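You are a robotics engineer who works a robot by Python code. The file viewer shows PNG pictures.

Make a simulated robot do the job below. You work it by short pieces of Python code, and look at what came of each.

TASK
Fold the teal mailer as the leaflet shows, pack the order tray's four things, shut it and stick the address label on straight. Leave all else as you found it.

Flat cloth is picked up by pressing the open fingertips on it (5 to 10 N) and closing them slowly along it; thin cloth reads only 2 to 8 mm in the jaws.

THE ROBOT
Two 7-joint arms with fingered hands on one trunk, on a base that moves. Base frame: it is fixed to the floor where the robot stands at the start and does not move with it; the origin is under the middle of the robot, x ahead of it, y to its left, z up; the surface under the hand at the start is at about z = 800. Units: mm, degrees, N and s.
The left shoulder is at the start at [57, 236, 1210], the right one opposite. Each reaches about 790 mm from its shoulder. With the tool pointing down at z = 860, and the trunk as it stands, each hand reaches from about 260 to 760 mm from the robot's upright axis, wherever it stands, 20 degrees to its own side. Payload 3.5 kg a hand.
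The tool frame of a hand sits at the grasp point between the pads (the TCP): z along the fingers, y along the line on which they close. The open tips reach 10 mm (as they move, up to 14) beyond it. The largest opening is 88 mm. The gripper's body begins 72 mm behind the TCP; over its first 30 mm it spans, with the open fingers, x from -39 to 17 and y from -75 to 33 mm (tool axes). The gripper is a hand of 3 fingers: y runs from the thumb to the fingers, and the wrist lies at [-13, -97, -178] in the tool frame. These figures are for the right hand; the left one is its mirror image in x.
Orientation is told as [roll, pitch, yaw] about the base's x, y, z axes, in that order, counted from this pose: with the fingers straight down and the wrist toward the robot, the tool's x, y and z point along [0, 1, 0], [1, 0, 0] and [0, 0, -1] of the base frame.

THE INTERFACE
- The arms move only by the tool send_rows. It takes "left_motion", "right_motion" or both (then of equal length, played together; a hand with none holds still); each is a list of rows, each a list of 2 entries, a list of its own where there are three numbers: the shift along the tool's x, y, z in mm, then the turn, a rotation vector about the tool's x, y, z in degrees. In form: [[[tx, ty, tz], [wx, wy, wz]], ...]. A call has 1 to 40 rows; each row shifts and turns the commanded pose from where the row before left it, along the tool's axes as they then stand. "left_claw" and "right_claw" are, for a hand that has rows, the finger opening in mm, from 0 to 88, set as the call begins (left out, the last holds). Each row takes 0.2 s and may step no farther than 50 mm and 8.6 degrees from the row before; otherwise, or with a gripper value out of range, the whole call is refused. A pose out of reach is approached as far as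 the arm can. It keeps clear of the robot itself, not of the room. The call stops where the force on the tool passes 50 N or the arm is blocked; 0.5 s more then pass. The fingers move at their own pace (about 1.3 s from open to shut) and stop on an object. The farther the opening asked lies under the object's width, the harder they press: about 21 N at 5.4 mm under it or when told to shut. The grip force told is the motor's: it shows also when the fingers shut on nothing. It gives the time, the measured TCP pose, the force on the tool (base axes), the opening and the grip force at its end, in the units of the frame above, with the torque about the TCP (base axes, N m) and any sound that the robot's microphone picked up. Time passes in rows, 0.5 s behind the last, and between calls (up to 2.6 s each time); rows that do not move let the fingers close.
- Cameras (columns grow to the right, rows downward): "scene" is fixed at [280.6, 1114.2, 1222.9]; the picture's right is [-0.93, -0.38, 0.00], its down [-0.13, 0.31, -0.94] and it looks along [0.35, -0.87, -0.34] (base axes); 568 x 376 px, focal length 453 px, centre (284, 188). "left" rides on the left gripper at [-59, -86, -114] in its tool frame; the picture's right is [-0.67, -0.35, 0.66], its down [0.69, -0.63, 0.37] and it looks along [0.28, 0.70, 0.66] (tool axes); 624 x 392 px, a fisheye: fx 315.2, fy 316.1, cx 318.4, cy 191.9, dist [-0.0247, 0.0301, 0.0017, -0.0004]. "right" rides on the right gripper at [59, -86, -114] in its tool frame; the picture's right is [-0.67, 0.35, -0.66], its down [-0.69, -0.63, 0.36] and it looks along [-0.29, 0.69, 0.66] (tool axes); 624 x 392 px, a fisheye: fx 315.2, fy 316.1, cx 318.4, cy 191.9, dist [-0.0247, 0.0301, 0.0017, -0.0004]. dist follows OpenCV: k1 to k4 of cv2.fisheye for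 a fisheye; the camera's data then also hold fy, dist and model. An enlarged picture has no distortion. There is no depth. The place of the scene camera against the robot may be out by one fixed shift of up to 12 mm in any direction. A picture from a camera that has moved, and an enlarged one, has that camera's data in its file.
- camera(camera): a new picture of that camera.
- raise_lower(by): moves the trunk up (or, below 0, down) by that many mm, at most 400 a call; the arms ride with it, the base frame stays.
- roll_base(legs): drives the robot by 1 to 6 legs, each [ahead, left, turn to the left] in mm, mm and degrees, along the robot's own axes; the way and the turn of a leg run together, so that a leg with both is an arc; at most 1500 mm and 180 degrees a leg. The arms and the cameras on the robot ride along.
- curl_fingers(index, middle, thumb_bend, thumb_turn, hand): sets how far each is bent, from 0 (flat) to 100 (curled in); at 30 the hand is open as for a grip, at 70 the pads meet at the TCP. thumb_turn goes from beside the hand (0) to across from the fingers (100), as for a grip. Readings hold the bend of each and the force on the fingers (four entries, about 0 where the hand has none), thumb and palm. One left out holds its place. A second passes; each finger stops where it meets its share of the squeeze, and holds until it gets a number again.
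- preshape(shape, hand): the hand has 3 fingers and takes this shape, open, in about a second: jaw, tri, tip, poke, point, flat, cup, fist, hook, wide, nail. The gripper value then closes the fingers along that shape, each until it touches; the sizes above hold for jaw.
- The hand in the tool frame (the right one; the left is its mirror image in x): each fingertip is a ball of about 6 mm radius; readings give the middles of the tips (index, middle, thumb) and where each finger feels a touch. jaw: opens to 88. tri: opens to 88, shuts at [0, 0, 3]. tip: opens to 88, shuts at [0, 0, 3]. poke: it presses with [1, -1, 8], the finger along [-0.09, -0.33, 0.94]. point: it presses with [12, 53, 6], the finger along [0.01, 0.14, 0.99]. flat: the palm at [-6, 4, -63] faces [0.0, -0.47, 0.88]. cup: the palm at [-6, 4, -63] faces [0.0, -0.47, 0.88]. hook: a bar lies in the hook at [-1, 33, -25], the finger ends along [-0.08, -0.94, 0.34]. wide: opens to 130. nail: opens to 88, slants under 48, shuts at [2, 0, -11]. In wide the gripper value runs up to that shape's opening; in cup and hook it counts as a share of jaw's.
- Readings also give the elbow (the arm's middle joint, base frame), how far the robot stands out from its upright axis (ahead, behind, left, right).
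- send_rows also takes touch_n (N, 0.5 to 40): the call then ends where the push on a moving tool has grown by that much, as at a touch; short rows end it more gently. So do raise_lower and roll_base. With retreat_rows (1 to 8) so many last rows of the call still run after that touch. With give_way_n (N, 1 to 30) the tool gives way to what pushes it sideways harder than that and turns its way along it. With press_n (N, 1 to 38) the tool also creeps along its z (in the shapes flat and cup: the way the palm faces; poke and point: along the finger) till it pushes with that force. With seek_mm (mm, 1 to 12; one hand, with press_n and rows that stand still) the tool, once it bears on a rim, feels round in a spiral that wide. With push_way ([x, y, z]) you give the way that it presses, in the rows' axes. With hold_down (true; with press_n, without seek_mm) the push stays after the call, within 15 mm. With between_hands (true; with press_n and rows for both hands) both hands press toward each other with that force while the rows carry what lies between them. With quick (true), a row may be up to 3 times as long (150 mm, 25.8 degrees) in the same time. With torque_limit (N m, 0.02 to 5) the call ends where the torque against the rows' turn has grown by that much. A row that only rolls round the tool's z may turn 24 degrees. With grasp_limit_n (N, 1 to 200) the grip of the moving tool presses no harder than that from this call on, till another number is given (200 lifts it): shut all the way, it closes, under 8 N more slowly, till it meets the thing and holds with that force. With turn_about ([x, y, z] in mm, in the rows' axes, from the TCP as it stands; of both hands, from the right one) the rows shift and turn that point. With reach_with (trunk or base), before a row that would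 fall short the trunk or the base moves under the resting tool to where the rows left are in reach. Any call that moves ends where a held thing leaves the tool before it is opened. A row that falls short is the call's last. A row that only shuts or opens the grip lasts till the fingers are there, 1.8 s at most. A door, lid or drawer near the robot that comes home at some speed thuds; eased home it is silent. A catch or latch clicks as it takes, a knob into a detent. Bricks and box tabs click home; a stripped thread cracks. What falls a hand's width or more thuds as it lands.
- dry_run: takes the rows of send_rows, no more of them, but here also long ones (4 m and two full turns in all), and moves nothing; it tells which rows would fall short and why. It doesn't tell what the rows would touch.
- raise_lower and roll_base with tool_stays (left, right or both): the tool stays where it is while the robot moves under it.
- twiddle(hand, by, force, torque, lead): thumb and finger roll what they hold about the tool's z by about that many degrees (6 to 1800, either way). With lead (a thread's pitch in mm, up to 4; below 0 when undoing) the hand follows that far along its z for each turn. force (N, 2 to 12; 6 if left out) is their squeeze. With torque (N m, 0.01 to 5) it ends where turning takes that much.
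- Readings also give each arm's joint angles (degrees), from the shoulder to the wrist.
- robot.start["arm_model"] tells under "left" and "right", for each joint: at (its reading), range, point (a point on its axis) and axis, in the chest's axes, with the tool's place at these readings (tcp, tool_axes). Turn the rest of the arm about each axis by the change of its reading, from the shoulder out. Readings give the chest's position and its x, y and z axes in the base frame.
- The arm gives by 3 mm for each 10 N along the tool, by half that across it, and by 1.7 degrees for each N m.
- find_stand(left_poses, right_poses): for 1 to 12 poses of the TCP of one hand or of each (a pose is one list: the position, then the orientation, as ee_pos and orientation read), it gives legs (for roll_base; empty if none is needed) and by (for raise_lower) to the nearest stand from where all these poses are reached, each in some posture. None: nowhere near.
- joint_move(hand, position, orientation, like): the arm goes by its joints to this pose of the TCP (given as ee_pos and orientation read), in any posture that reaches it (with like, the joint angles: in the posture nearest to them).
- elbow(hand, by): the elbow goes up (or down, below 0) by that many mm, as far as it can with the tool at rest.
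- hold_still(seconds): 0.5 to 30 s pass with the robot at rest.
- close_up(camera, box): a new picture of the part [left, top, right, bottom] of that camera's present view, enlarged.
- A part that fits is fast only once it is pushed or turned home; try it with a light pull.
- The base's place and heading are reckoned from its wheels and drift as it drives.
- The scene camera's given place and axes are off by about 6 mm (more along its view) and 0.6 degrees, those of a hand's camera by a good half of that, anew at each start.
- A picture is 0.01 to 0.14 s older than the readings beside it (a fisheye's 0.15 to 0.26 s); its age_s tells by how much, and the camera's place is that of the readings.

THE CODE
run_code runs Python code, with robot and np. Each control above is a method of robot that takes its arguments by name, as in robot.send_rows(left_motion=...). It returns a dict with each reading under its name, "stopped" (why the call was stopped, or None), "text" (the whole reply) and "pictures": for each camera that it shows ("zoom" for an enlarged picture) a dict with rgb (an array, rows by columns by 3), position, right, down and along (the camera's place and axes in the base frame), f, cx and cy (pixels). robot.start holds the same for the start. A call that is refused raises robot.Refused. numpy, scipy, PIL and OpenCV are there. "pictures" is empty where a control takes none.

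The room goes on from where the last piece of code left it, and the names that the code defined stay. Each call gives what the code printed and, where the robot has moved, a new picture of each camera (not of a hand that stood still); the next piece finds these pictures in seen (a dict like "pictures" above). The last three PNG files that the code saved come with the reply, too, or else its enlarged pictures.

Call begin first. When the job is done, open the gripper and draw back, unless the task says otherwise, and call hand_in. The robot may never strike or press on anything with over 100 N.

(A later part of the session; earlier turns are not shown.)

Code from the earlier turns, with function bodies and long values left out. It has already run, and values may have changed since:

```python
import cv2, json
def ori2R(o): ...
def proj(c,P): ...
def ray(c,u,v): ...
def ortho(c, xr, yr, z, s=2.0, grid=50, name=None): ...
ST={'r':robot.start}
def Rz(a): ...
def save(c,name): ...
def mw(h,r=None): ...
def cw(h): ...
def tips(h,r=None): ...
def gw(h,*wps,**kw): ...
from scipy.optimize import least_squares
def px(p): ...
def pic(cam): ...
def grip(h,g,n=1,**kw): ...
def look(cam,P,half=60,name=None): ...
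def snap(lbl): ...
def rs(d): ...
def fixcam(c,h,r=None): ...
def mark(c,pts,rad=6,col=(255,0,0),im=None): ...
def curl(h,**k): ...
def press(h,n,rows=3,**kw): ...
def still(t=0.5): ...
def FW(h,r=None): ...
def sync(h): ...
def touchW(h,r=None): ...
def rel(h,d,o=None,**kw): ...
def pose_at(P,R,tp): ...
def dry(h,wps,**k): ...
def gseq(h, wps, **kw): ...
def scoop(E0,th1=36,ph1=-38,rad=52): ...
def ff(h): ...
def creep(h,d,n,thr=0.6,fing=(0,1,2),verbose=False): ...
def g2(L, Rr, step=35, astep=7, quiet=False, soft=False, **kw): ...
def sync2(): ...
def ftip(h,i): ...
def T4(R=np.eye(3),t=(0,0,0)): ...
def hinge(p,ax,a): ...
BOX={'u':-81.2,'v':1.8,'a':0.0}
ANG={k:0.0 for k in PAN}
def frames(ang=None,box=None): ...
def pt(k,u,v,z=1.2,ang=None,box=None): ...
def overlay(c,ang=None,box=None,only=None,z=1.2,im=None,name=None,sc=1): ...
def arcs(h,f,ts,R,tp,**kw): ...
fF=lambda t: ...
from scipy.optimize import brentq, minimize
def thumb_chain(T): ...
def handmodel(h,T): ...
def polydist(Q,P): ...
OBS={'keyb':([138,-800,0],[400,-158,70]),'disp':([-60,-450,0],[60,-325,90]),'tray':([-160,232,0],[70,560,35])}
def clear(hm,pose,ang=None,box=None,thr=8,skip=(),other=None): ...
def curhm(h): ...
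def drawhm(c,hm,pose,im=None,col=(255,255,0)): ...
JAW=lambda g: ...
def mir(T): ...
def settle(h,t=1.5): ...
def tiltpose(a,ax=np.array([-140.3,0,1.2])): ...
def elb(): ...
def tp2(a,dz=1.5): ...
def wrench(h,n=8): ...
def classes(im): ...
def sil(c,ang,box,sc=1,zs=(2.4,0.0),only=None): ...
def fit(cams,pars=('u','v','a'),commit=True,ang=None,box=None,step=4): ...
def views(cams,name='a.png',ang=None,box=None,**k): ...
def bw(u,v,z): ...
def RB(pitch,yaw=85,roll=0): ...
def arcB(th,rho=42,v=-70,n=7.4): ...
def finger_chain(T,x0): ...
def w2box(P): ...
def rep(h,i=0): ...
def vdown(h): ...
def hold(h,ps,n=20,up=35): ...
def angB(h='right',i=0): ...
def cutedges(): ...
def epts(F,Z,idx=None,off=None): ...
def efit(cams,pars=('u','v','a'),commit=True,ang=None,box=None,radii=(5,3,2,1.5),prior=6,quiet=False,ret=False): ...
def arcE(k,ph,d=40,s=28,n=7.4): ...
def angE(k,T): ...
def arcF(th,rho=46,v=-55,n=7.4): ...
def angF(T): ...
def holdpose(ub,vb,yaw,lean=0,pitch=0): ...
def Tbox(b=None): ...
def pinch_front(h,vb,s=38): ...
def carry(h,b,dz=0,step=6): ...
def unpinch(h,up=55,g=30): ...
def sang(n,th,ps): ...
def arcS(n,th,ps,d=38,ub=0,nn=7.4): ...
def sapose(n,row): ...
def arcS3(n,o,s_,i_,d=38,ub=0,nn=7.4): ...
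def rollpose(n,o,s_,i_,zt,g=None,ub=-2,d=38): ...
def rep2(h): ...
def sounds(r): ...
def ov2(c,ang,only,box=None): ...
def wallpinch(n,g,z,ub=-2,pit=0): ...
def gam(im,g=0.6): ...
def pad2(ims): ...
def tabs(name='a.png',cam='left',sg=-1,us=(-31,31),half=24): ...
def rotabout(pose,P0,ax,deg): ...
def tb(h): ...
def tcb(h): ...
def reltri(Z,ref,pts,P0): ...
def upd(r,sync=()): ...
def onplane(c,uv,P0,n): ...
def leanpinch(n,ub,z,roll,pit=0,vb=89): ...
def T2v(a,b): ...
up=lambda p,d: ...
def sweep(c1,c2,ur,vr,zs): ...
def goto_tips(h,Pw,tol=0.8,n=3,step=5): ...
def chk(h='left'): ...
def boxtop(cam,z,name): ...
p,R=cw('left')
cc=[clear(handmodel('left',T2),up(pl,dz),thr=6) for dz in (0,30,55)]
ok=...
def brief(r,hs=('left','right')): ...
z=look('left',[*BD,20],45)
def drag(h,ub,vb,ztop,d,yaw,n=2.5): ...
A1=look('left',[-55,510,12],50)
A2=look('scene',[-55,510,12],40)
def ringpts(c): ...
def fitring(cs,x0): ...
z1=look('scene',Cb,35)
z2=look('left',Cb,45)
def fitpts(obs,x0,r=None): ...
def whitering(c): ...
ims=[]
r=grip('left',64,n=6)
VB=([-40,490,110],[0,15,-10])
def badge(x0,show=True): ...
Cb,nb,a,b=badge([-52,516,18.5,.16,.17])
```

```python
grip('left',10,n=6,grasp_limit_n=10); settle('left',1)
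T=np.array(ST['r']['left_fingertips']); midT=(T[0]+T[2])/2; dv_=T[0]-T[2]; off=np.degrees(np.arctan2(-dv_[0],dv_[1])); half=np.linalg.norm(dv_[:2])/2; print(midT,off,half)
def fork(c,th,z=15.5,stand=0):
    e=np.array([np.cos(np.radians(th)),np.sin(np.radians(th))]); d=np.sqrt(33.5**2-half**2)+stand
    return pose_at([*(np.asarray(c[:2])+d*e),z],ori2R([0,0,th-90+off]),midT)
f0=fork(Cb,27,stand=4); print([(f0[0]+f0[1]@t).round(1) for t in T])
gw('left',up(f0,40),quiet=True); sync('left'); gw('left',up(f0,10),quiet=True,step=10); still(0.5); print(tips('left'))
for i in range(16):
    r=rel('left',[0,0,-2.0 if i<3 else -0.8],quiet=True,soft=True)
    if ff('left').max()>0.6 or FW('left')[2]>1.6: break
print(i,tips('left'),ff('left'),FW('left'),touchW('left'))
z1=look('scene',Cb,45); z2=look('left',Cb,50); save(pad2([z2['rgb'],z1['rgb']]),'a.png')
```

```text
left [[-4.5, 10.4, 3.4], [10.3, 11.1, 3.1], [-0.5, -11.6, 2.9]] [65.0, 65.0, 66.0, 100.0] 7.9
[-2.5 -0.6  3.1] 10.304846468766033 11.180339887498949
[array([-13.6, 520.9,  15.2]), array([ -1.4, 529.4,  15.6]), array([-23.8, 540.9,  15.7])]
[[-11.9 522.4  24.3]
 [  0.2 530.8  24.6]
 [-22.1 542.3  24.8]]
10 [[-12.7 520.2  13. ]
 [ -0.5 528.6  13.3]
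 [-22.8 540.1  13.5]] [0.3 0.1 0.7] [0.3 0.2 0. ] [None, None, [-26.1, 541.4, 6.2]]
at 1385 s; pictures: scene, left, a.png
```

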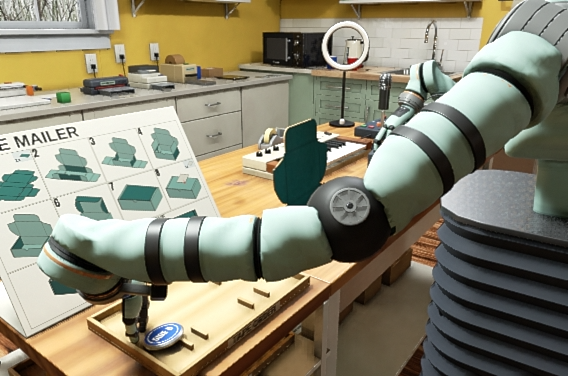

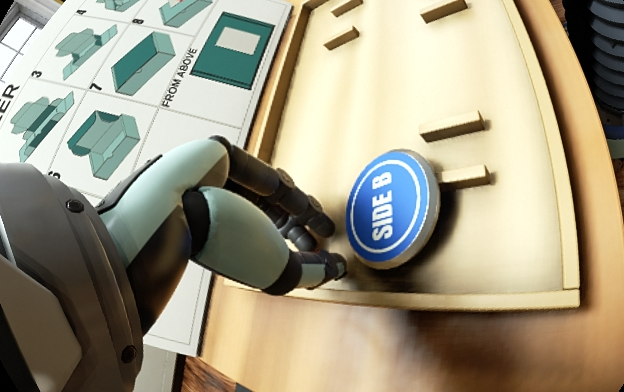

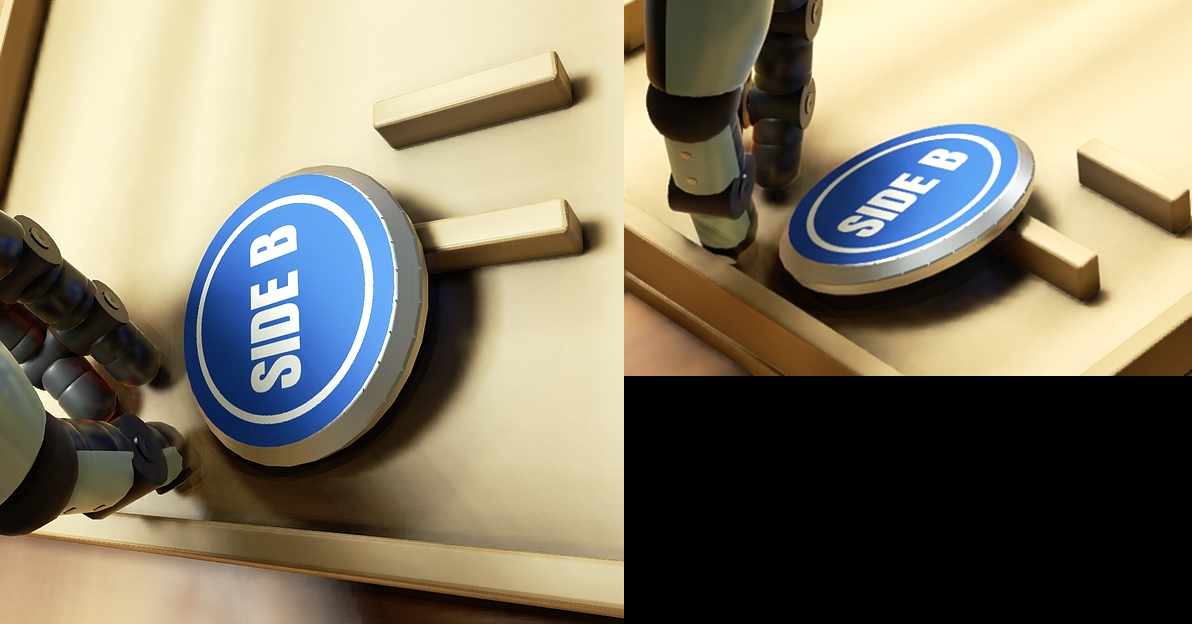

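```python
zc=(cw('left')[0]+cw('left')[1]@midT)[2]+0.8; print(zc)
c=Cb[:2].copy(); x0=[*Cb,*nb[:2]]
for th,d in ((28,0),(30,7),(34,7),(38,7)):
    c=c-d*np.array([np.cos(np.radians(th)),np.sin(np.radians(th))])
    r=gw('left',fork(c,th,zc),step=1.6,astep=2,quiet=True,soft=True); print('aim',c,ff('left'),FW('left'),tips('left')[:,2])
    C,n,a,b=badge(x0); x0=[*C,*n[:2]]
    if np.linalg.norm(C[:2]-c)>7: break
```

```text
13.900000000000341
aim [-50.4 514.8] [0.  0.1 0. ] [-0.9 -0.2 -0.1] [15.5 15.7 15.8]
centre [-50.  514.5  18.6] normal [0.218, 0.071, 0.973] tilt 13.2 r 20.0 med 0.61
aim [-56.5 511.3] [0.1 0.  0.2] [ 0.2 -0.4 -0.3] [15.1 15.4 15.6]
centre [-50.5 512.4  17.5] normal [0.223, 0.083, 0.971] tilt 13.7 r 20.0 med 0.37
aim [-62.3 507.3] [0.1 0.  0.1] [ 0.3 -0.2  0.1] [14.9 15.2 15.4]
centre [-57.8 509.6  20.7] normal [0.268, 0.115, 0.957] tilt 16.9 r 20.0 med 0.36
aim [-67.8 503. ] [0.  0.  0.1] [ 0.5  0.7 -0.1] [14.9 15.2 15.4]
centre [-62.2 504.8  22.5] normal [0.326, 0.153, 0.933] tilt 21.1 r 20.0 med 0.28
at 1390 s; pictures: scene, left, a.png
```

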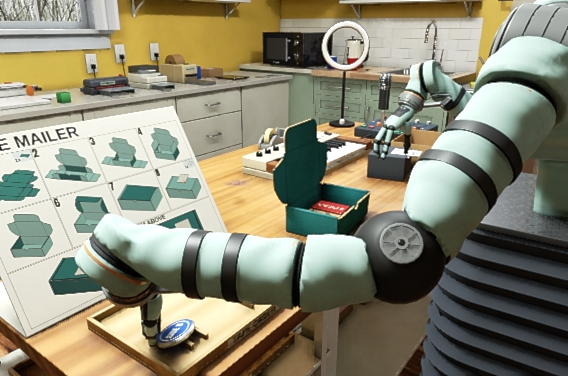

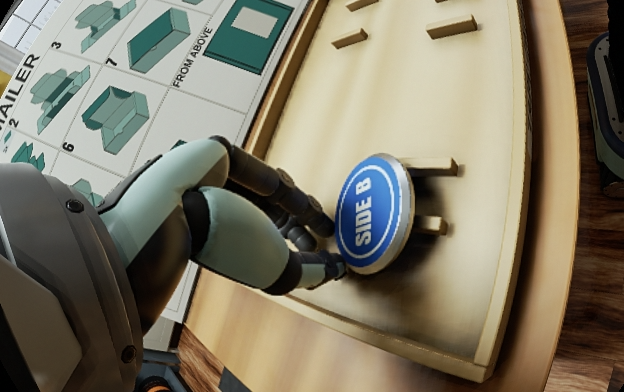

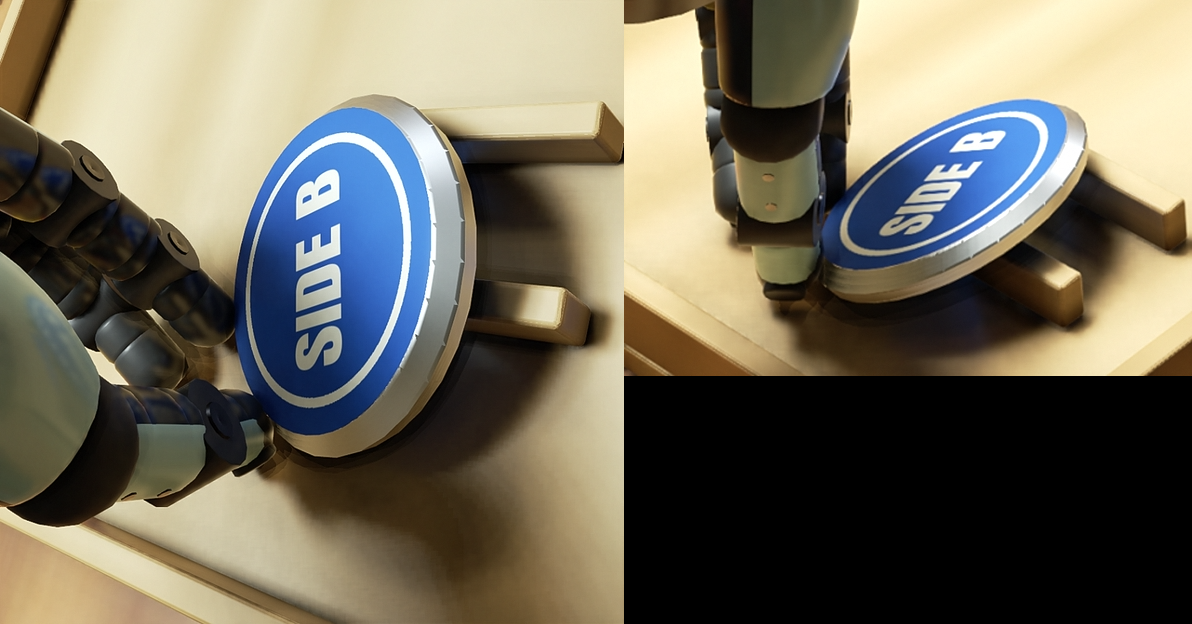

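```python
for th,d in ((44,5),(46,4)):
    c=c-d*np.array([np.cos(np.radians(th)),np.sin(np.radians(th))])
    r=gw('left',fork(c,th,zc),step=1.3,astep=2,quiet=True,soft=True); print('aim',c,ff('left'),FW('left'),tips('left')[:,2])
    C,n,a,b=badge(x0); x0=[*C,*n[:2]]
    if ff('left').max()>1.0 or n[2]>0.99: break
r=gw('left',fork(c,th,zc+2,stand=5),step=1.5,quiet=True,soft=True); still(1)
C,n,a,b=badge([*x0[:3],0.1,0.05]); x0=[*C,*n[:2]]
```

```text
aim [-71.4 499.6] [0.1 0.1 0. ] [-0.2 -0.1  0.4] [14.2 14.4 14.5]
centre [-68.9 503.8  28.3] normal [0.401, 0.233, 0.886] tilt 27.7 r 20.0 med 0.76
aim [-74.2 496.7] [0.1 0.  0.2] [-0.2 -0.   0.5] [12.4 12.7 12.9]
centre [-68.3 500.5  29.1] normal [0.462, 0.29, 0.838] tilt 33.1 r 20.0 med 0.75
centre [-70.3 496.3  23. ] normal [0.003, -0.002, 1.0] tilt 0.2 r 20.0 med 0.36
at 1394 s; pictures: scene, left, a.png
```

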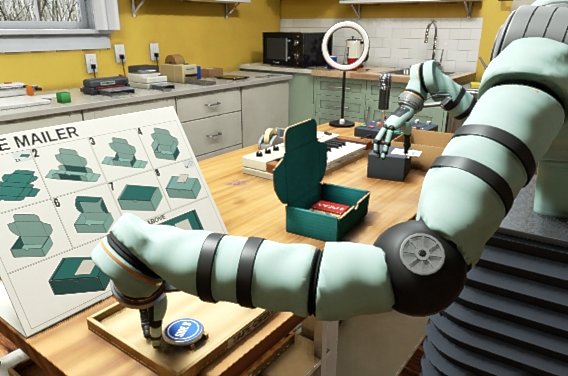

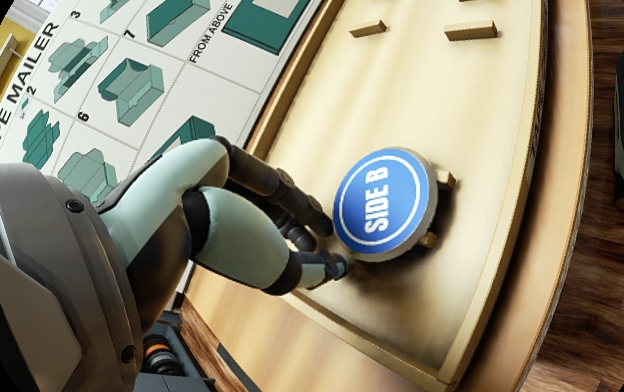

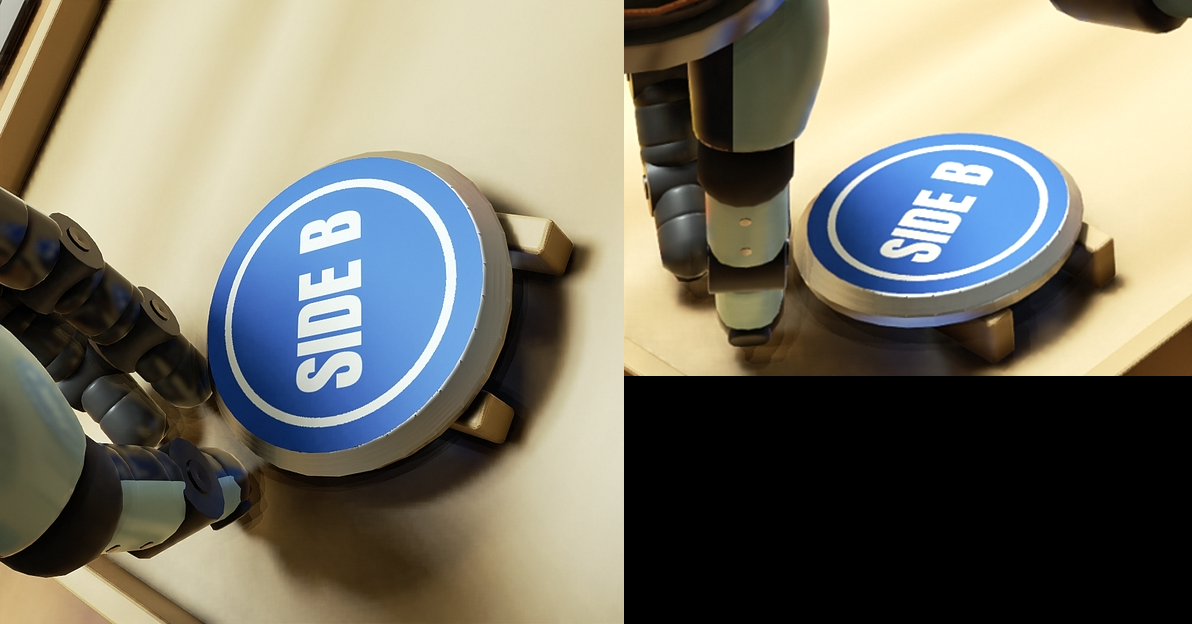

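```python
c=C[:2].copy(); th=32
gw('left',fork(c,th,17.5,stand=5),step=2,astep=3,quiet=True,soft=True)
c=c-9*np.array([np.cos(np.radians(th)),np.sin(np.radians(th))])
gw('left',fork(c,th,17.5),step=1.5,quiet=True,soft=True); gw('left',fork(c,th,17.5,stand=7),step=2,quiet=True,soft=True)
C,n,a,b=badge([*c,23,0,0])
rel('left',[0,0,28],quiet=True,step=10); grip('left',68,n=5,grasp_limit_n=2)
Rg=ori2R([0,0,-45]); gp=pose_at([*C[:2],14],Rg,[1.5,0,3])
gw('left',up(gp,28),quiet=True); settle('left',1)
C,n,a,b=badge([*C,0,0]); o=ortho(a,(-130,-20),(440,550),z=23,s=5,grid=10,name='b.png'); print(tips('left'))
```

```text
centre [-75.9 490.   22.4] normal [-0.004, -0.003, 1.0] tilt 0.3 r 20.0 med 0.38
left [[-5.0, 40.0, 3.1], [9.0, 40.1, 3.8], [0.0, -40.4, 2.5]] [39.0, 39.0, 39.0, 99.0] 67.4
centre [-76.9 489.6  22.3] normal [0.012, 0.001, 1.0] tilt 0.7 r 20.0 med 0.55
[[ -51.1  455.2   42.6]
 [ -41.2  465.    41.9]
 [-104.5  515.5   43.2]]
at 1404 s; pictures: scene, left, a.png, b.png
```

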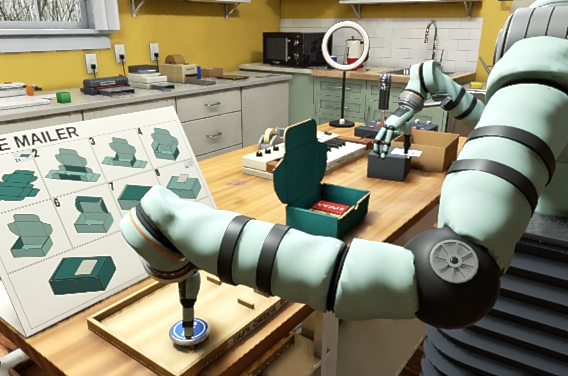

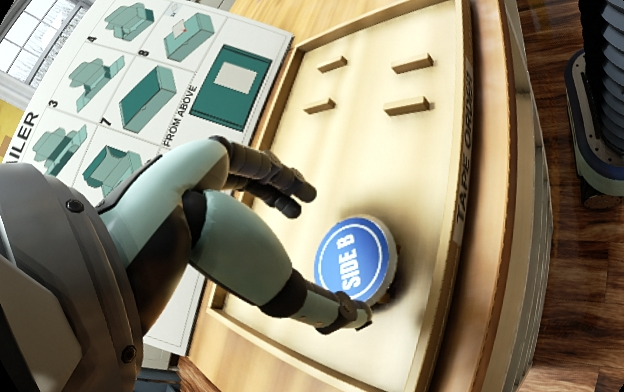

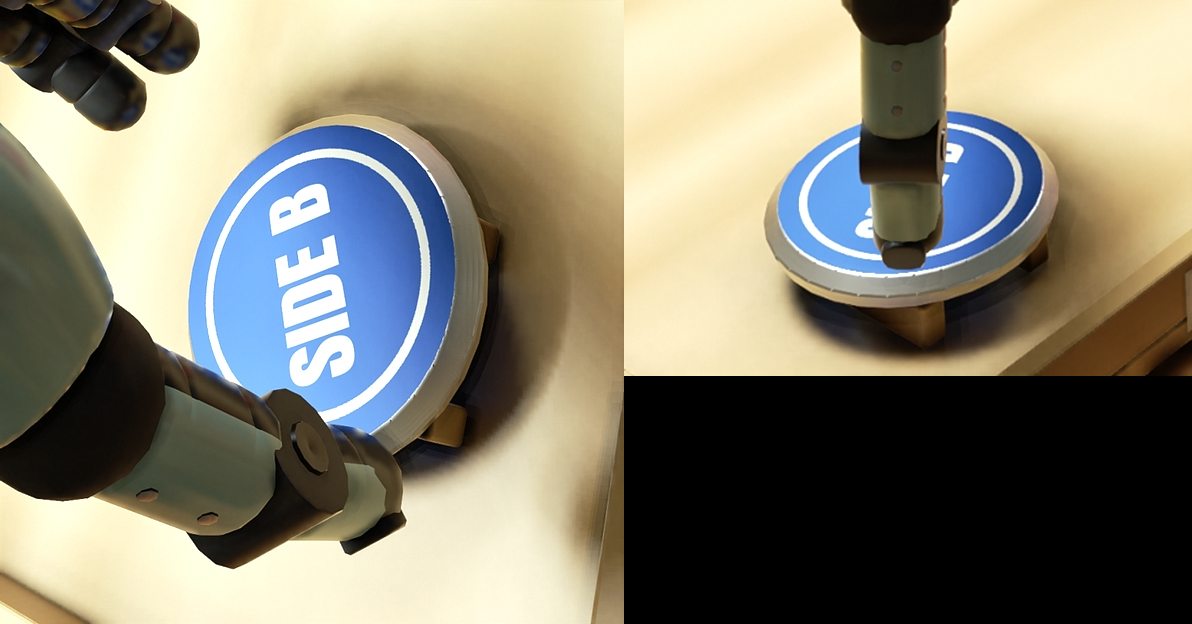

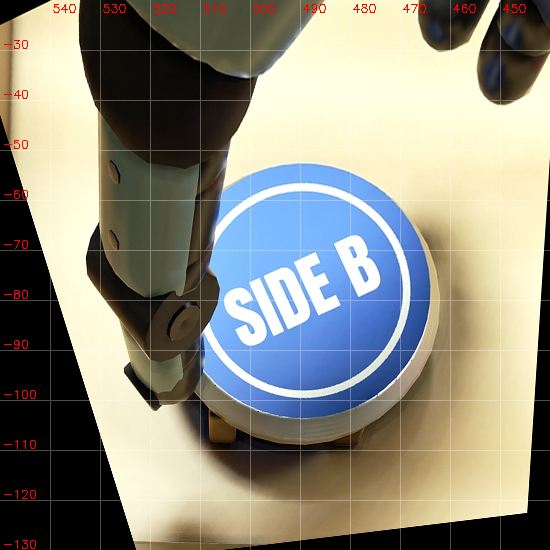

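```python
C=np.array([-77.4,489.4,22.4]); Rg=ori2R([0,0,-82]); gp=pose_at([*C[:2],14],Rg,[1.2,0,3])
gw('left',up(gp,24),quiet=True); sync('left'); goto_tips('left',[C[0]-0.2,C[1],24],n=2,step=6)
for i in range(16):
    r=rel('left',[0,0,-2.0 if i<3 else -0.8],quiet=True,soft=True)
    if ff('left').max()>0.5 or FW('left')[2]>1.6: break
print(i,tips('left'),ff('left'),FW('left'),touchW('left'))
rel('left',[0,0,0.9],quiet=True)
r=grip('left',58,n=6,grasp_limit_n=2); brief(r,('left',)); print(r['left_fingertips'])
r=grip('left',53.5,n=6,grasp_limit_n=2); brief(r,('left',)); print(r['left_fingertips'],r.get('left_touch'))
still(0.5); C2,n,a,b=badge([*C,0,0]); print(tips('left'))
```

```text
tips [-77.4 447.6  26.4 -63.5 449.5  25.7 -83.9 527.9  26.8] [0.1 0.1 0.1] [-0.6  0.4 -0.8]
9 [[-78.6 448.   12.3]
 [-64.8 449.9  11.6]
 [-85.1 528.3  12.7]] [0.  0.6 0. ] [-0.7  1.   0.4] [None, [-67.2, 448.6, 5.9], None]
t=1415.1 l: p=[-78.9 488.9  17.2] o=[  0.1  -0.1 -81.8] F=[-0.   0.2  0.2] gap=58.4 ff=[0.0, 0.0, 0.1, 0.1, 0.0, 0.0]
[[-4.6, 35.4, 2.5], [9.5, 34.6, 3.4], [0.2, -36.1, 2.9]]
t=1416.7 l: p=[-78.9 488.9  17.2] o=[  0.1  -0.1 -81.8] F=[ 0.3  0.1 -0.3] gap=53.6 ff=[0.1, 0.0, 0.0, 0.1, 0.1, 0.1]
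[[-4.7, 32.5, 3.4], [9.1, 32.8, 2.7], [0.0, -34.4, 3.2]] None
centre [-77.4 491.3  23.6] normal [0.0, -0.007, 1.0] tilt 0.4 r 20.0 med 0.34
[[-78.9 456.   13.8]
 [-65.2 457.7  14.6]
 [-83.8 522.9  13.9]]
at 1417 s; pictures: scene, left, a.png
```

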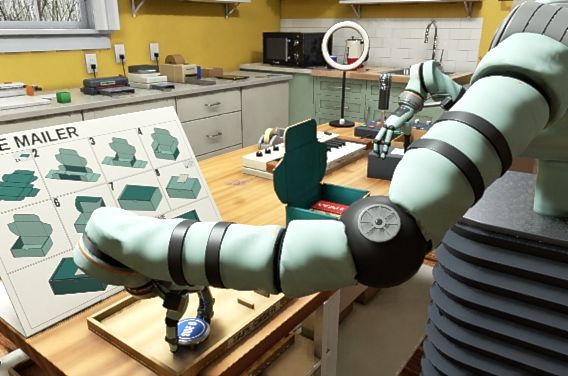

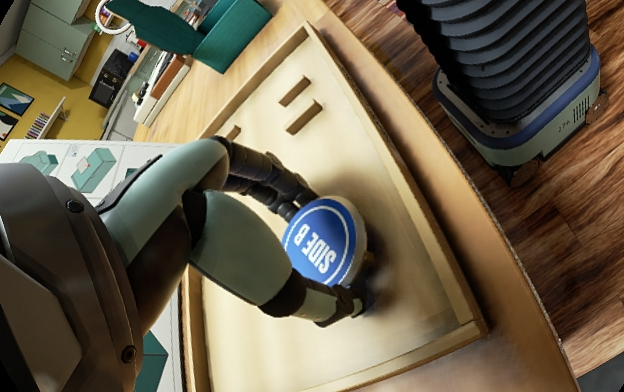

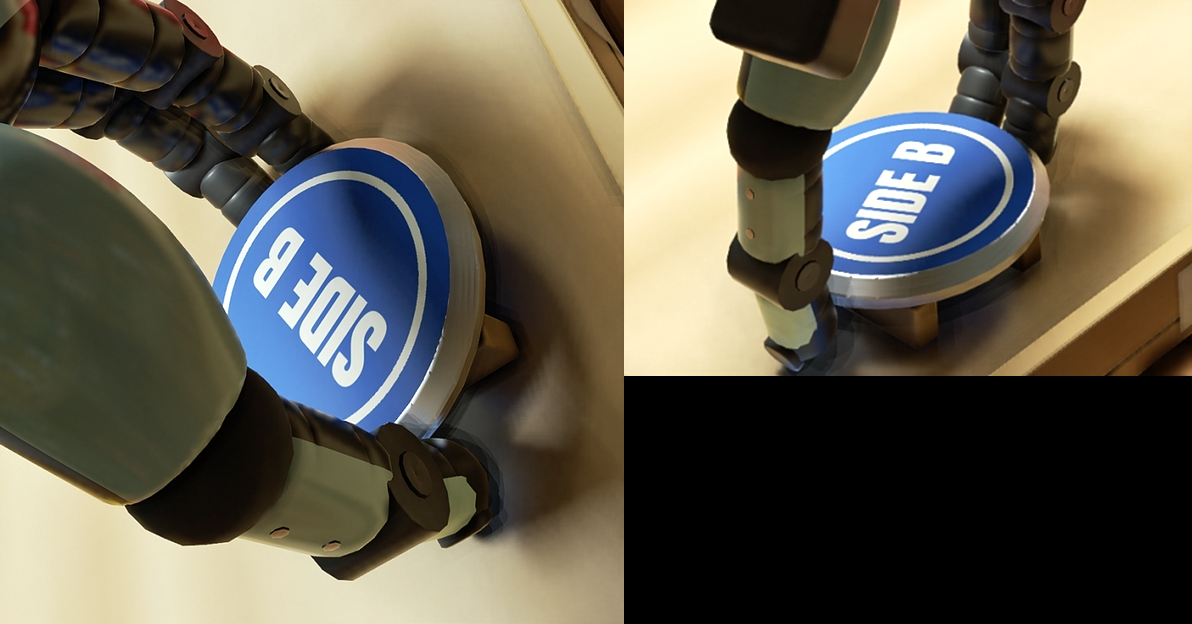

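```python
r=grip('left',50.3,n=6,grasp_limit_n=2); brief(r,('left',)); print(r['left_fingertips'],r.get('left_touch'))
C2,n,a,b=badge([*C2,0,0]); print(tips('left'))
if n[2]>0.98:
    r=rel('left',[0,0,7],step=2,quiet=True,soft=True)
    for k in range(2):
        C2,n,a,b=badge([C2[0],C2[1],C2[2]+(5 if k==0 else 0),0,0]); print(tips('left')[:,2],ff('left'))
        if k==0: still(4)
```

```text
t=1418.6 l: p=[-78.9 488.9  17.2] o=[  0.1  -0.1 -81.8] F=[0.2 0.2 0. ] gap=50.8 ff=[1.3, 0.4, 0.0, 0.1, 1.6, 0.1] touch=[[-79.6, 461.3, 17.9], [-66.2, 463.7, 17.3], [-82.4, 517.2, 17.0]]
[[-4.7, 30.4, 2.8], [8.5, 32.4, 4.1], [-0.6, -31.7, 2.2]] [[-4.6, 27.2, -0.7], [9.0, 26.7, 0.0], [0.5, -28.6, 0.2]]
centre [-77.3 491.5  24.1] normal [0.016, -0.011, 1.0] tilt 1.1 r 20.0 med 0.37
[[-79.2 458.1  14.4]
 [-65.9 458.   13.2]
 [-84.  520.2  14.9]]
centre [-76.7 491.2  29.4] normal [0.023, -0.004, 1.0] tilt 1.3 r 20.0 med 0.33
[21.4 20.2 21.9] [1.4 0.5 1.6]
centre [-77.9 492.   30.6] normal [0.023, -0.013, 1.0] tilt 1.5 r 20.0 med 0.35
[21.2 20.  22.1] [1.4 0.3 1.7]
at 1424 s; pictures: scene, left, a.png
```

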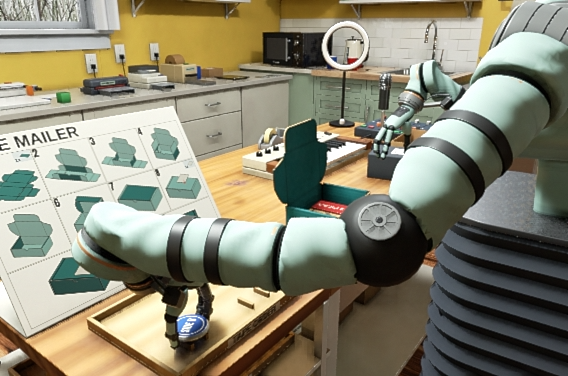

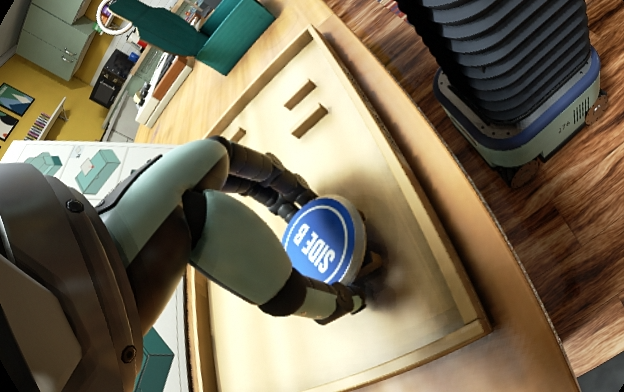

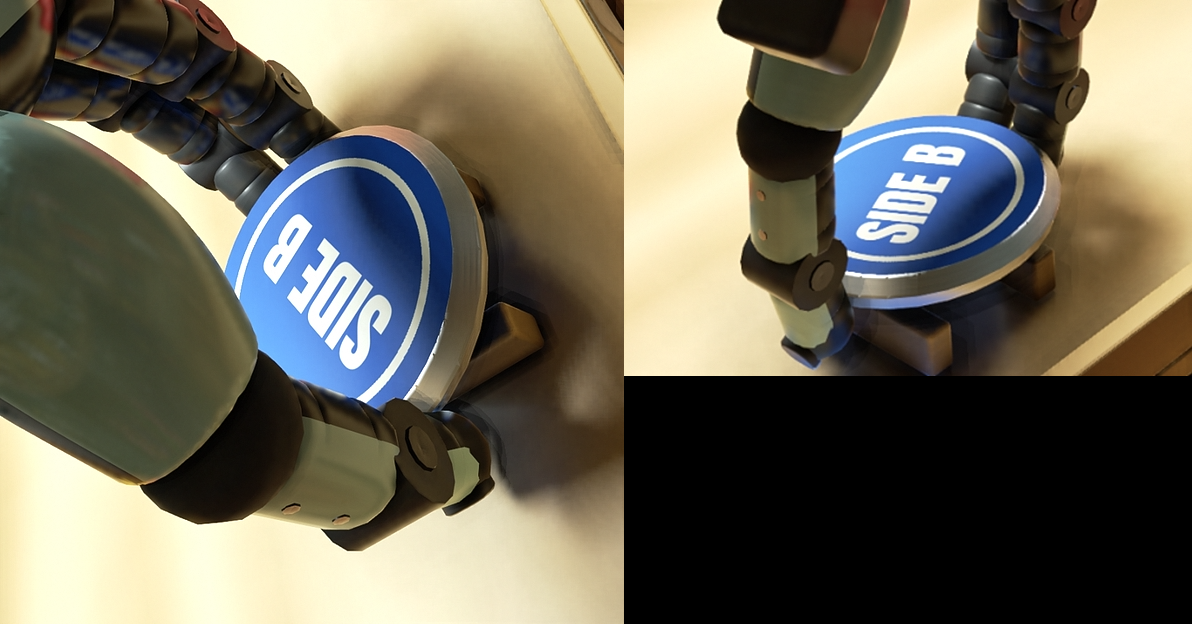

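```python
pl=(bw(2,33,36),RB(0,0)); T=np.array(ST['r']['left_fingertips']); T2=T+np.array([[0,6,0],[0,6,0],[0,-6,0]])
cc=[clear(handmodel('left',T2),up(pl,dz),thr=8,other=(curhm('right'),cw('right'))) for dz in (0,25,45)]; print(cc); assert not any(cc)
sync('left'); p,R=cw('left')
gw('left',(p+[0,0,18],R),([-60,330,44],[0,0,-45]),([-48,185,44],pl[1]),step=20,astep=5,quiet=True); ok=chk()
if ok:
    gw('left',([-48,180,80],pl[1]),up(pl,44),step=16,quiet=True); ok=chk()
if ok:
    r=gw('left',up(pl,3),step=5,quiet=True,touch_n=3); ok=chk(); print(r['stopped'])
    for i in range(8):
        r=rel('left',[0,0,-1],quiet=True,soft=True); print(w2box(mw('left')[0]),FW('left'),ff('left'))
        if FW('left')[2]>1.3 or r['stopped']: break
z=look('left',bw(0,20,28),60); save(z,'a.png')
```

```text
[{'midtip-B': 6.3, 'mid-B': 5.3, 'mid-lid': 4.8}, {'mid-lid': 6.6}, {}]
Traceback (most recent call last):
  File "code196", line 2, in <module>
    cc=[clear(handmodel('left',T2),up(pl,dz),thr=8,other=(curhm('right'),cw('right'))) for dz in (0,25,45)]; print(cc); assert not any(cc)
                                                                                                                               ^^^^^^^^^^^
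AssertionError
at 1424 s; pictures: none, as the robot has not moved
```

```python
pl=(bw(-1,33,36),RB(0,0))
cc=[clear(handmodel('left',T2),up(pl,dz),thr=6,other=(curhm('right'),cw('right'))) for dz in (0,25,45)]; print(cc); assert not any(cc)
sync('left'); p,R=cw('left')
gw('left',(p+[0,0,18],R),([-60,330,44],[0,0,-45]),([-48,185,44],pl[1]),step=20,astep=5,quiet=True); ok=chk()
if ok:
    gw('left',([-48,180,80],pl[1]),up(pl,44),step=16,quiet=True); ok=chk()
if ok:
    r=gw('left',up(pl,3),step=5,quiet=True,touch_n=3); ok=chk(); print(r['stopped'])
    for i in range(8):
        r=rel('left',[0,0,-1],quiet=True,soft=True); print(w2box(mw('left')[0]),FW('left'),ff('left'))
        if FW('left')[2]>1.3 or r['stopped']: break
z=look('left',bw(0,20,28),60); save(z,'a.png')
```

```text
[{}, {}, {}]
  [-49.3 182.7  42.1] 50.1 [[-4.7, 26.4, 0.3], None, [0.1, -28.1, -0.9]] [1.2 0.3 1.4]
  [-41.2  44.6  79.3] 50.5 [[-4.2, 27.1, 0.2], None, [-0.3, -28.4, -0.8]] [0.9 0.2 1.1]
  [-40.2  43.7  36.2] 50.5 [[-5.0, 26.7, 0.2], None, [0.3, -28.2, -1.2]] [0.8 0.1 0.9]
None
[-4.  33.  35.7] [-0.   0.1 -0.5] [0.9 0.2 0.9]
[-4.9 31.9 34.6] [-0.2 -0.7  0.9] [1.7 0.1 0.9]
[-3.9 32.4 34.7] [-0.9 -0.5  0.7] [1.5 0.1 0.9]
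[-3.7 32.3 34.5] [0.2 0.1 3.6] [3.6 0.1 0.9]
at 1436 s; pictures: scene, left, a.png
```

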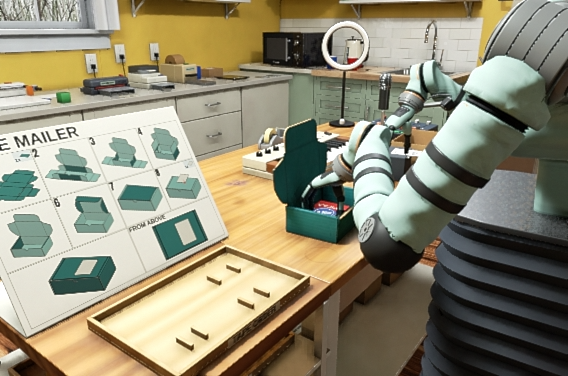

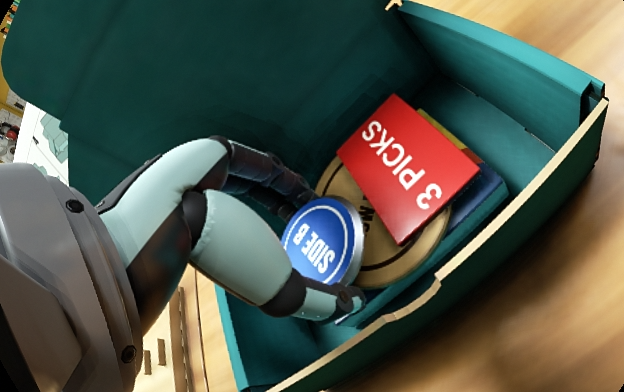

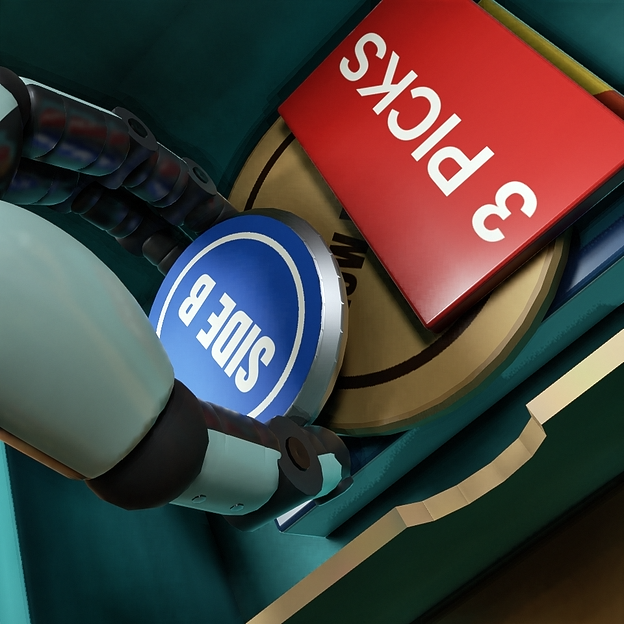

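```python
rel('left',[0,0,2.0],quiet=True,soft=True); print(ff('left'),FW('left'))
r=grip('left',55,n=4); r=grip('left',62,n=5); sync('left')
rel('left',[0,0,30],quiet=True,step=8,soft=True); sync('left'); rel('left',[-8,0,25],quiet=True,step=12); sync('left')
V=(bw(-25,75,140),RB(15,-60,8)); assert not clear(handmodel('left',JAW(70)),V,thr=12)
gw('left',V,quiet=True,claw=70); still(1)
efit([pic('left'),pic('right')],('u','v','a','B','lid'),prior=3,radii=(3,2,1.5))
c=boxtop('left',30,'a.png')
```

```text
[0.8 0.  0.9] [ 0.2  0.7 -0.2]
efit {'u': '-33.1~0.2', 'v': '10.8~0.2', 'a': '4.8~0.1', 'B': '83.4~0.4', 'lid': '2.7~0.5'} n 215 med 0.54
at 1446 s; pictures: scene, left, a.png
```

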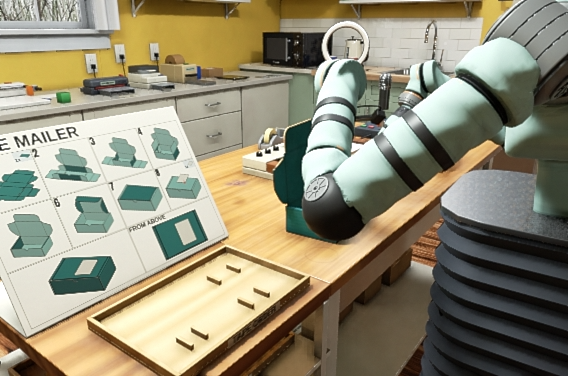

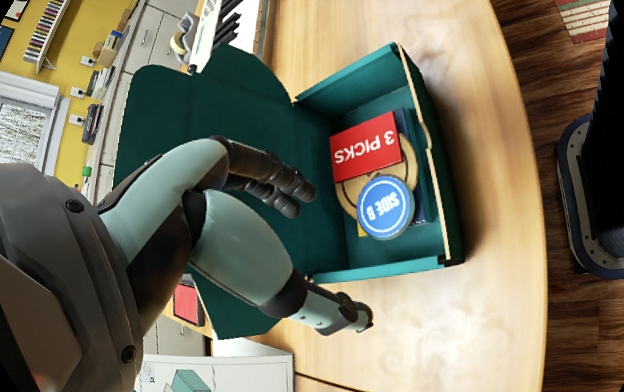

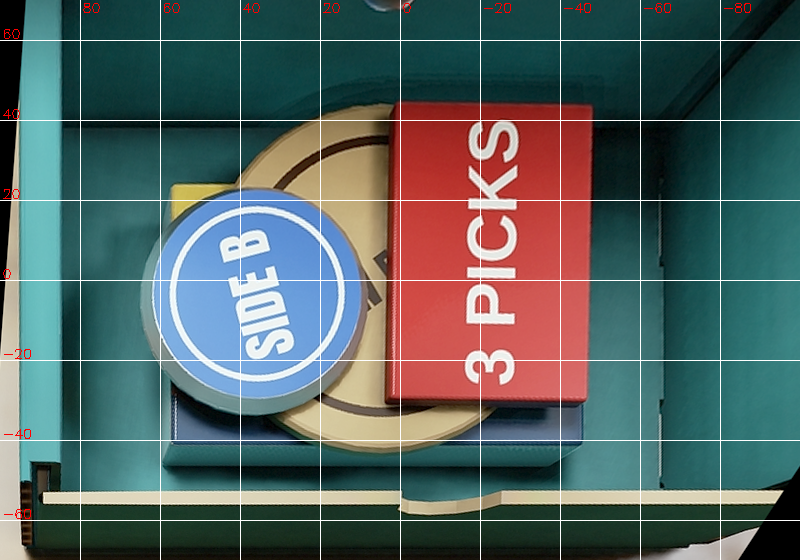

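```python
ANG.update({'B':84,'lid':2.3})
def flappose(n,th,lean,g=33,r=36,xa=198,back=0.0,tback=0.0):
    h='left' if n=='L' else 'right'; sg=1 if n=='L' else -1; T=np.array(JAW(g),float)*([-1,1,1] if n=='L' else [1,1,1])
    A=pt('d'+n,xa,sg*(82.5+r),1.2-7.2-tback,ang={'d'+n:th}); FL_=frames()['lid']
    def f(yaw):
        R=RB(0,-sg*yaw,lean); P=A+R@(T[1]-T[2]); return ((P-FL_[:3,3])@FL_[:3,:3])[2]-(1.2+7.2+back)
    yaw=brentq(f,10,150); R=RB(0,-sg*yaw,lean); return pose_at(A,R,T[2]),yaw
FP=[(0,10),(12,11),(25,13),(40,16),(55,19),(70,22),(85,24),(100,25),(112,25)]
for th,lean in FP:
    pL,yaw=flappose('L',th,lean); pR,_=flappose('R',th,lean)
    print(th,lean,round(yaw),w2box(pL[0]),clear(handmodel('left',JAW(33)),pL,{'dL':th,'dR':th},thr=4,other=(handmodel('right',JAW(33)),pR)),clear(handmodel('left',JAW(33)),pL,thr=30,other=(handmodel('right',JAW(33)),pR)).get('cam-other'))
sL0=flappose('L',0,10,back=6,tback=5)[0]; sR0=flappose('R',0,10,back=6,tback=5)[0]
for dz in (0,15,35): print(dz,clear(handmodel('left',JAW(33)),(sL0[0]-sL0[1][:,2]*dz*0+[0,0,dz],sL0[1]),thr=8))
dry('left',[up(sL0,35),sL0]+[flappose('L',*f)[0] for f in FP]); dry('right',[up(sR0,35),sR0]+[flappose('R',*f)[0] for f in FP]);
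```

```text
0 10 120 [ 66.2  99.1 138.9] {'idxtip-lid': 3.3, 'thumb-dL': 0.3, 'thumbtip-dL': -2.0} None
12 11 110 [ 62.   98.1 139.9] {'idxtip-lid': 3.6, 'thumb-dL': 0.3, 'thumbtip-dL': -2.0} None
25 13 100 [ 57.7  96.  141.1] {'idxtip-lid': 3.8, 'thumb-dL': 0.3, 'thumbtip-dL': -1.9} None
40 16 88 [ 53.2  92.2 142.7] {'idxtip-lid': 3.8, 'thumb-dL': 0.4, 'thumbtip-dL': -1.6} None
55 19 76 [ 49.6  87.2 144.7] {'idxtip-lid': 3.6, 'thumb-dL': 0.8, 'thumbtip-dL': -0.9} None
70 22 66 [ 46.9  81.  146.7] {'idxtip-lid': 3.3, 'thumb-dL': 1.9, 'thumbtip-dL': -0.0} None
85 24 59 [ 45.3  73.6 148.3] {'idxtip-lid': 3.0, 'thumb-dL': 3.8, 'thumbtip-dL': -0.0} None
100 25 55 [ 44.7  64.9 149. ] {'idxtip-lid': 2.9, 'thumbtip-dL': 0.0} None
112 25 56 [ 45.   56.9 148.8] {'idxtip-lid': 2.9, 'thumbtip-dL': -0.0} None
0 {'thumb-dL': 5.3, 'thumbtip-dL': 4.0, 'wrist-leaf': 0.0}
15 {'thumbtip-dL': 4.2}
35 {}
30 every row is in reach
left fingertips at the last pose, as now bent (base frame): [[599.0, 190.0, 954.0], [611.0, 196.0, 958.0], [571.0, 267.0, 937.0]]
29 every row is in reach
right fingertips at the last pose, as now bent (base frame): [[596.0, 147.0, 953.0], [605.0, 139.0, 959.0], [549.0, 83.0, 938.0]]
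at 1446 s; pictures: scene
```

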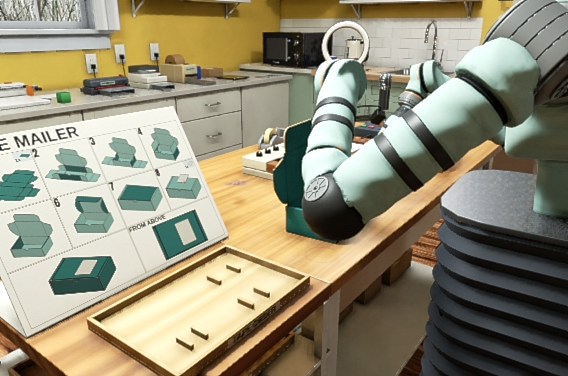

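```python
JL=lambda g:(np.array(JAW(g),float)*[-1,1,1]).tolist()
OBS['leaf']=([110,200,0],[250,760,200])
for th,lean in FP: print(th,clear(handmodel('left',JL(33)),flappose('L',th,lean)[0],{'dL':th,'dR':th},thr=5),clear(handmodel('right',JAW(33)),flappose('R',th,lean)[0],{'dL':th,'dR':th},thr=5))
grip('left',33,n=3,grasp_limit_n=25); grip('right',33,n=3,grasp_limit_n=25); sync2()
pre=lambda s,sg:(s[0]+Rz(BOX['a'])@np.array([-45,sg*25,45]),s[1])
for s,sg,h,J in ((sL0,1,'left',JL),(sR0,-1,'right',JAW)):
    for f in (0,0.5,1): 
        q=(pre(s,sg)[0]*(1-f)+up(s,40)[0]*f,s[1]); print(h,f,clear(handmodel(h,J(33)),q,thr=6))
g2([pre(sL0,1),up(sL0,40)],[pre(sR0,-1),up(sR0,40)],quiet=True,step=25); still(0.5); elb()
cs=[pic('left'),pic('right')]; efit(cs,('u','v','a','B','lid','dL','dR'),prior=3,radii=(3,2,1.5),commit=False); views(cs)
```

```text
0 {'midtip-lid': 0.0, 'thumb-dL': 0.3, 'midtip-dL': 3.5, 'thumbtip-dL': -2.0} {'midtip-lid': 0.0, 'thumb-dR': 0.3, 'midtip-dR': 3.5, 'thumbtip-dR': -2.0}
12 {'midtip-lid': -0.0, 'mid-lid': 4.6, 'thumb-dL': 0.3, 'midtip-dL': 4.3, 'thumbtip-dL': -2.0} {'midtip-lid': 0.0, 'mid-lid': 4.6, 'thumb-dR': 0.3, 'midtip-dR': 4.3, 'thumbtip-dR': -2.0}
25 {'midtip-lid': -0.0, 'mid-lid': 2.9, 'thumb-dL': 0.3, 'thumbtip-dL': -1.9} {'midtip-lid': 0.0, 'mid-lid': 2.9, 'thumb-dR': 0.3, 'thumbtip-dR': -1.9}
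40 {'midtip-lid': 0.0, 'mid-lid': 1.1, 'thumb-dL': 0.4, 'thumbtip-dL': -1.6} {'midtip-lid': -0.0, 'mid-lid': 1.1, 'thumb-dR': 0.4, 'thumbtip-dR': -1.6}
55 {'midtip-lid': -0.4, 'mid-lid': -0.4, 'mid-tuck': 3.5, 'thumb-dL': 0.8, 'thumbtip-dL': -0.9} {'midtip-lid': -0.4, 'mid-lid': -0.4, 'mid-tuck': 3.5, 'thumb-dR': 0.8, 'thumbtip-dR': -0.9}
70 {'midtip-lid': -1.6, 'mid-lid': -1.6, 'mid-tuck': 1.5, 'thumb-dL': 1.9, 'thumbtip-dL': -0.0} {'midtip-lid': -1.6, 'mid-lid': -1.6, 'mid-tuck': 1.5, 'thumb-dR': 1.9, 'thumbtip-dR': -0.0}
85 {'midtip-lid': -2.5, 'mid-lid': -2.5, 'midtip-tuck': 2.2, 'mid-tuck': -0.8, 'thumb-dL': 3.8, 'thumbtip-dL': -0.0} {'midtip-lid': -2.5, 'mid-lid': -2.5, 'midtip-tuck': 2.2, 'mid-tuck': -0.8, 'thumb-dR': 3.8, 'thumbtip-dR': 0.0}
100 {'midtip-lid': -2.8, 'mid-lid': -2.8, 'midtip-tuck': 0.6, 'mid-tuck': -1.2, 'thumbtip-dL': 0.0} {'midtip-lid': -2.8, 'mid-lid': -2.8, 'midtip-tuck': 0.6, 'mid-tuck': -1.2, 'thumbtip-dR': 0.0}
112 {'midtip-lid': -2.6, 'mid-lid': -2.6, 'midtip-tuck': 1.1, 'mid-tuck': -1.0, 'thumbtip-dL': -0.0} {'midtip-lid': -2.6, 'mid-lid': -2.6, 'midtip-tuck': 1.1, 'mid-tuck': -1.0, 'thumbtip-dR': -0.0}
left 0 {}
left 0.5 {}
left 1 {}
right 0 {}
right 0.5 {}
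right 1 {}
{'left': ([-168.0, 325.0, 272.0], [58.0, 29.9, -27.7, 80.6, 133.9, -135.2, -35.1]), 'right': ([-137.0, -294.0, 288.0], [63.8, 24.5, -30.7, 71.1, 134.7, -137.8, -41.3])}
efit {'u': '-33.2~0.1', 'v': '9.2~0.3', 'a': '4.7~0.1', 'B': '83.6~1.9', 'lid': '2.3~3.0', 'dL': '0.0~3.0', 'dR': '0.0~3.0'} n 147 med 0.81
at 1456 s; pictures: scene, right, left, a.png
```

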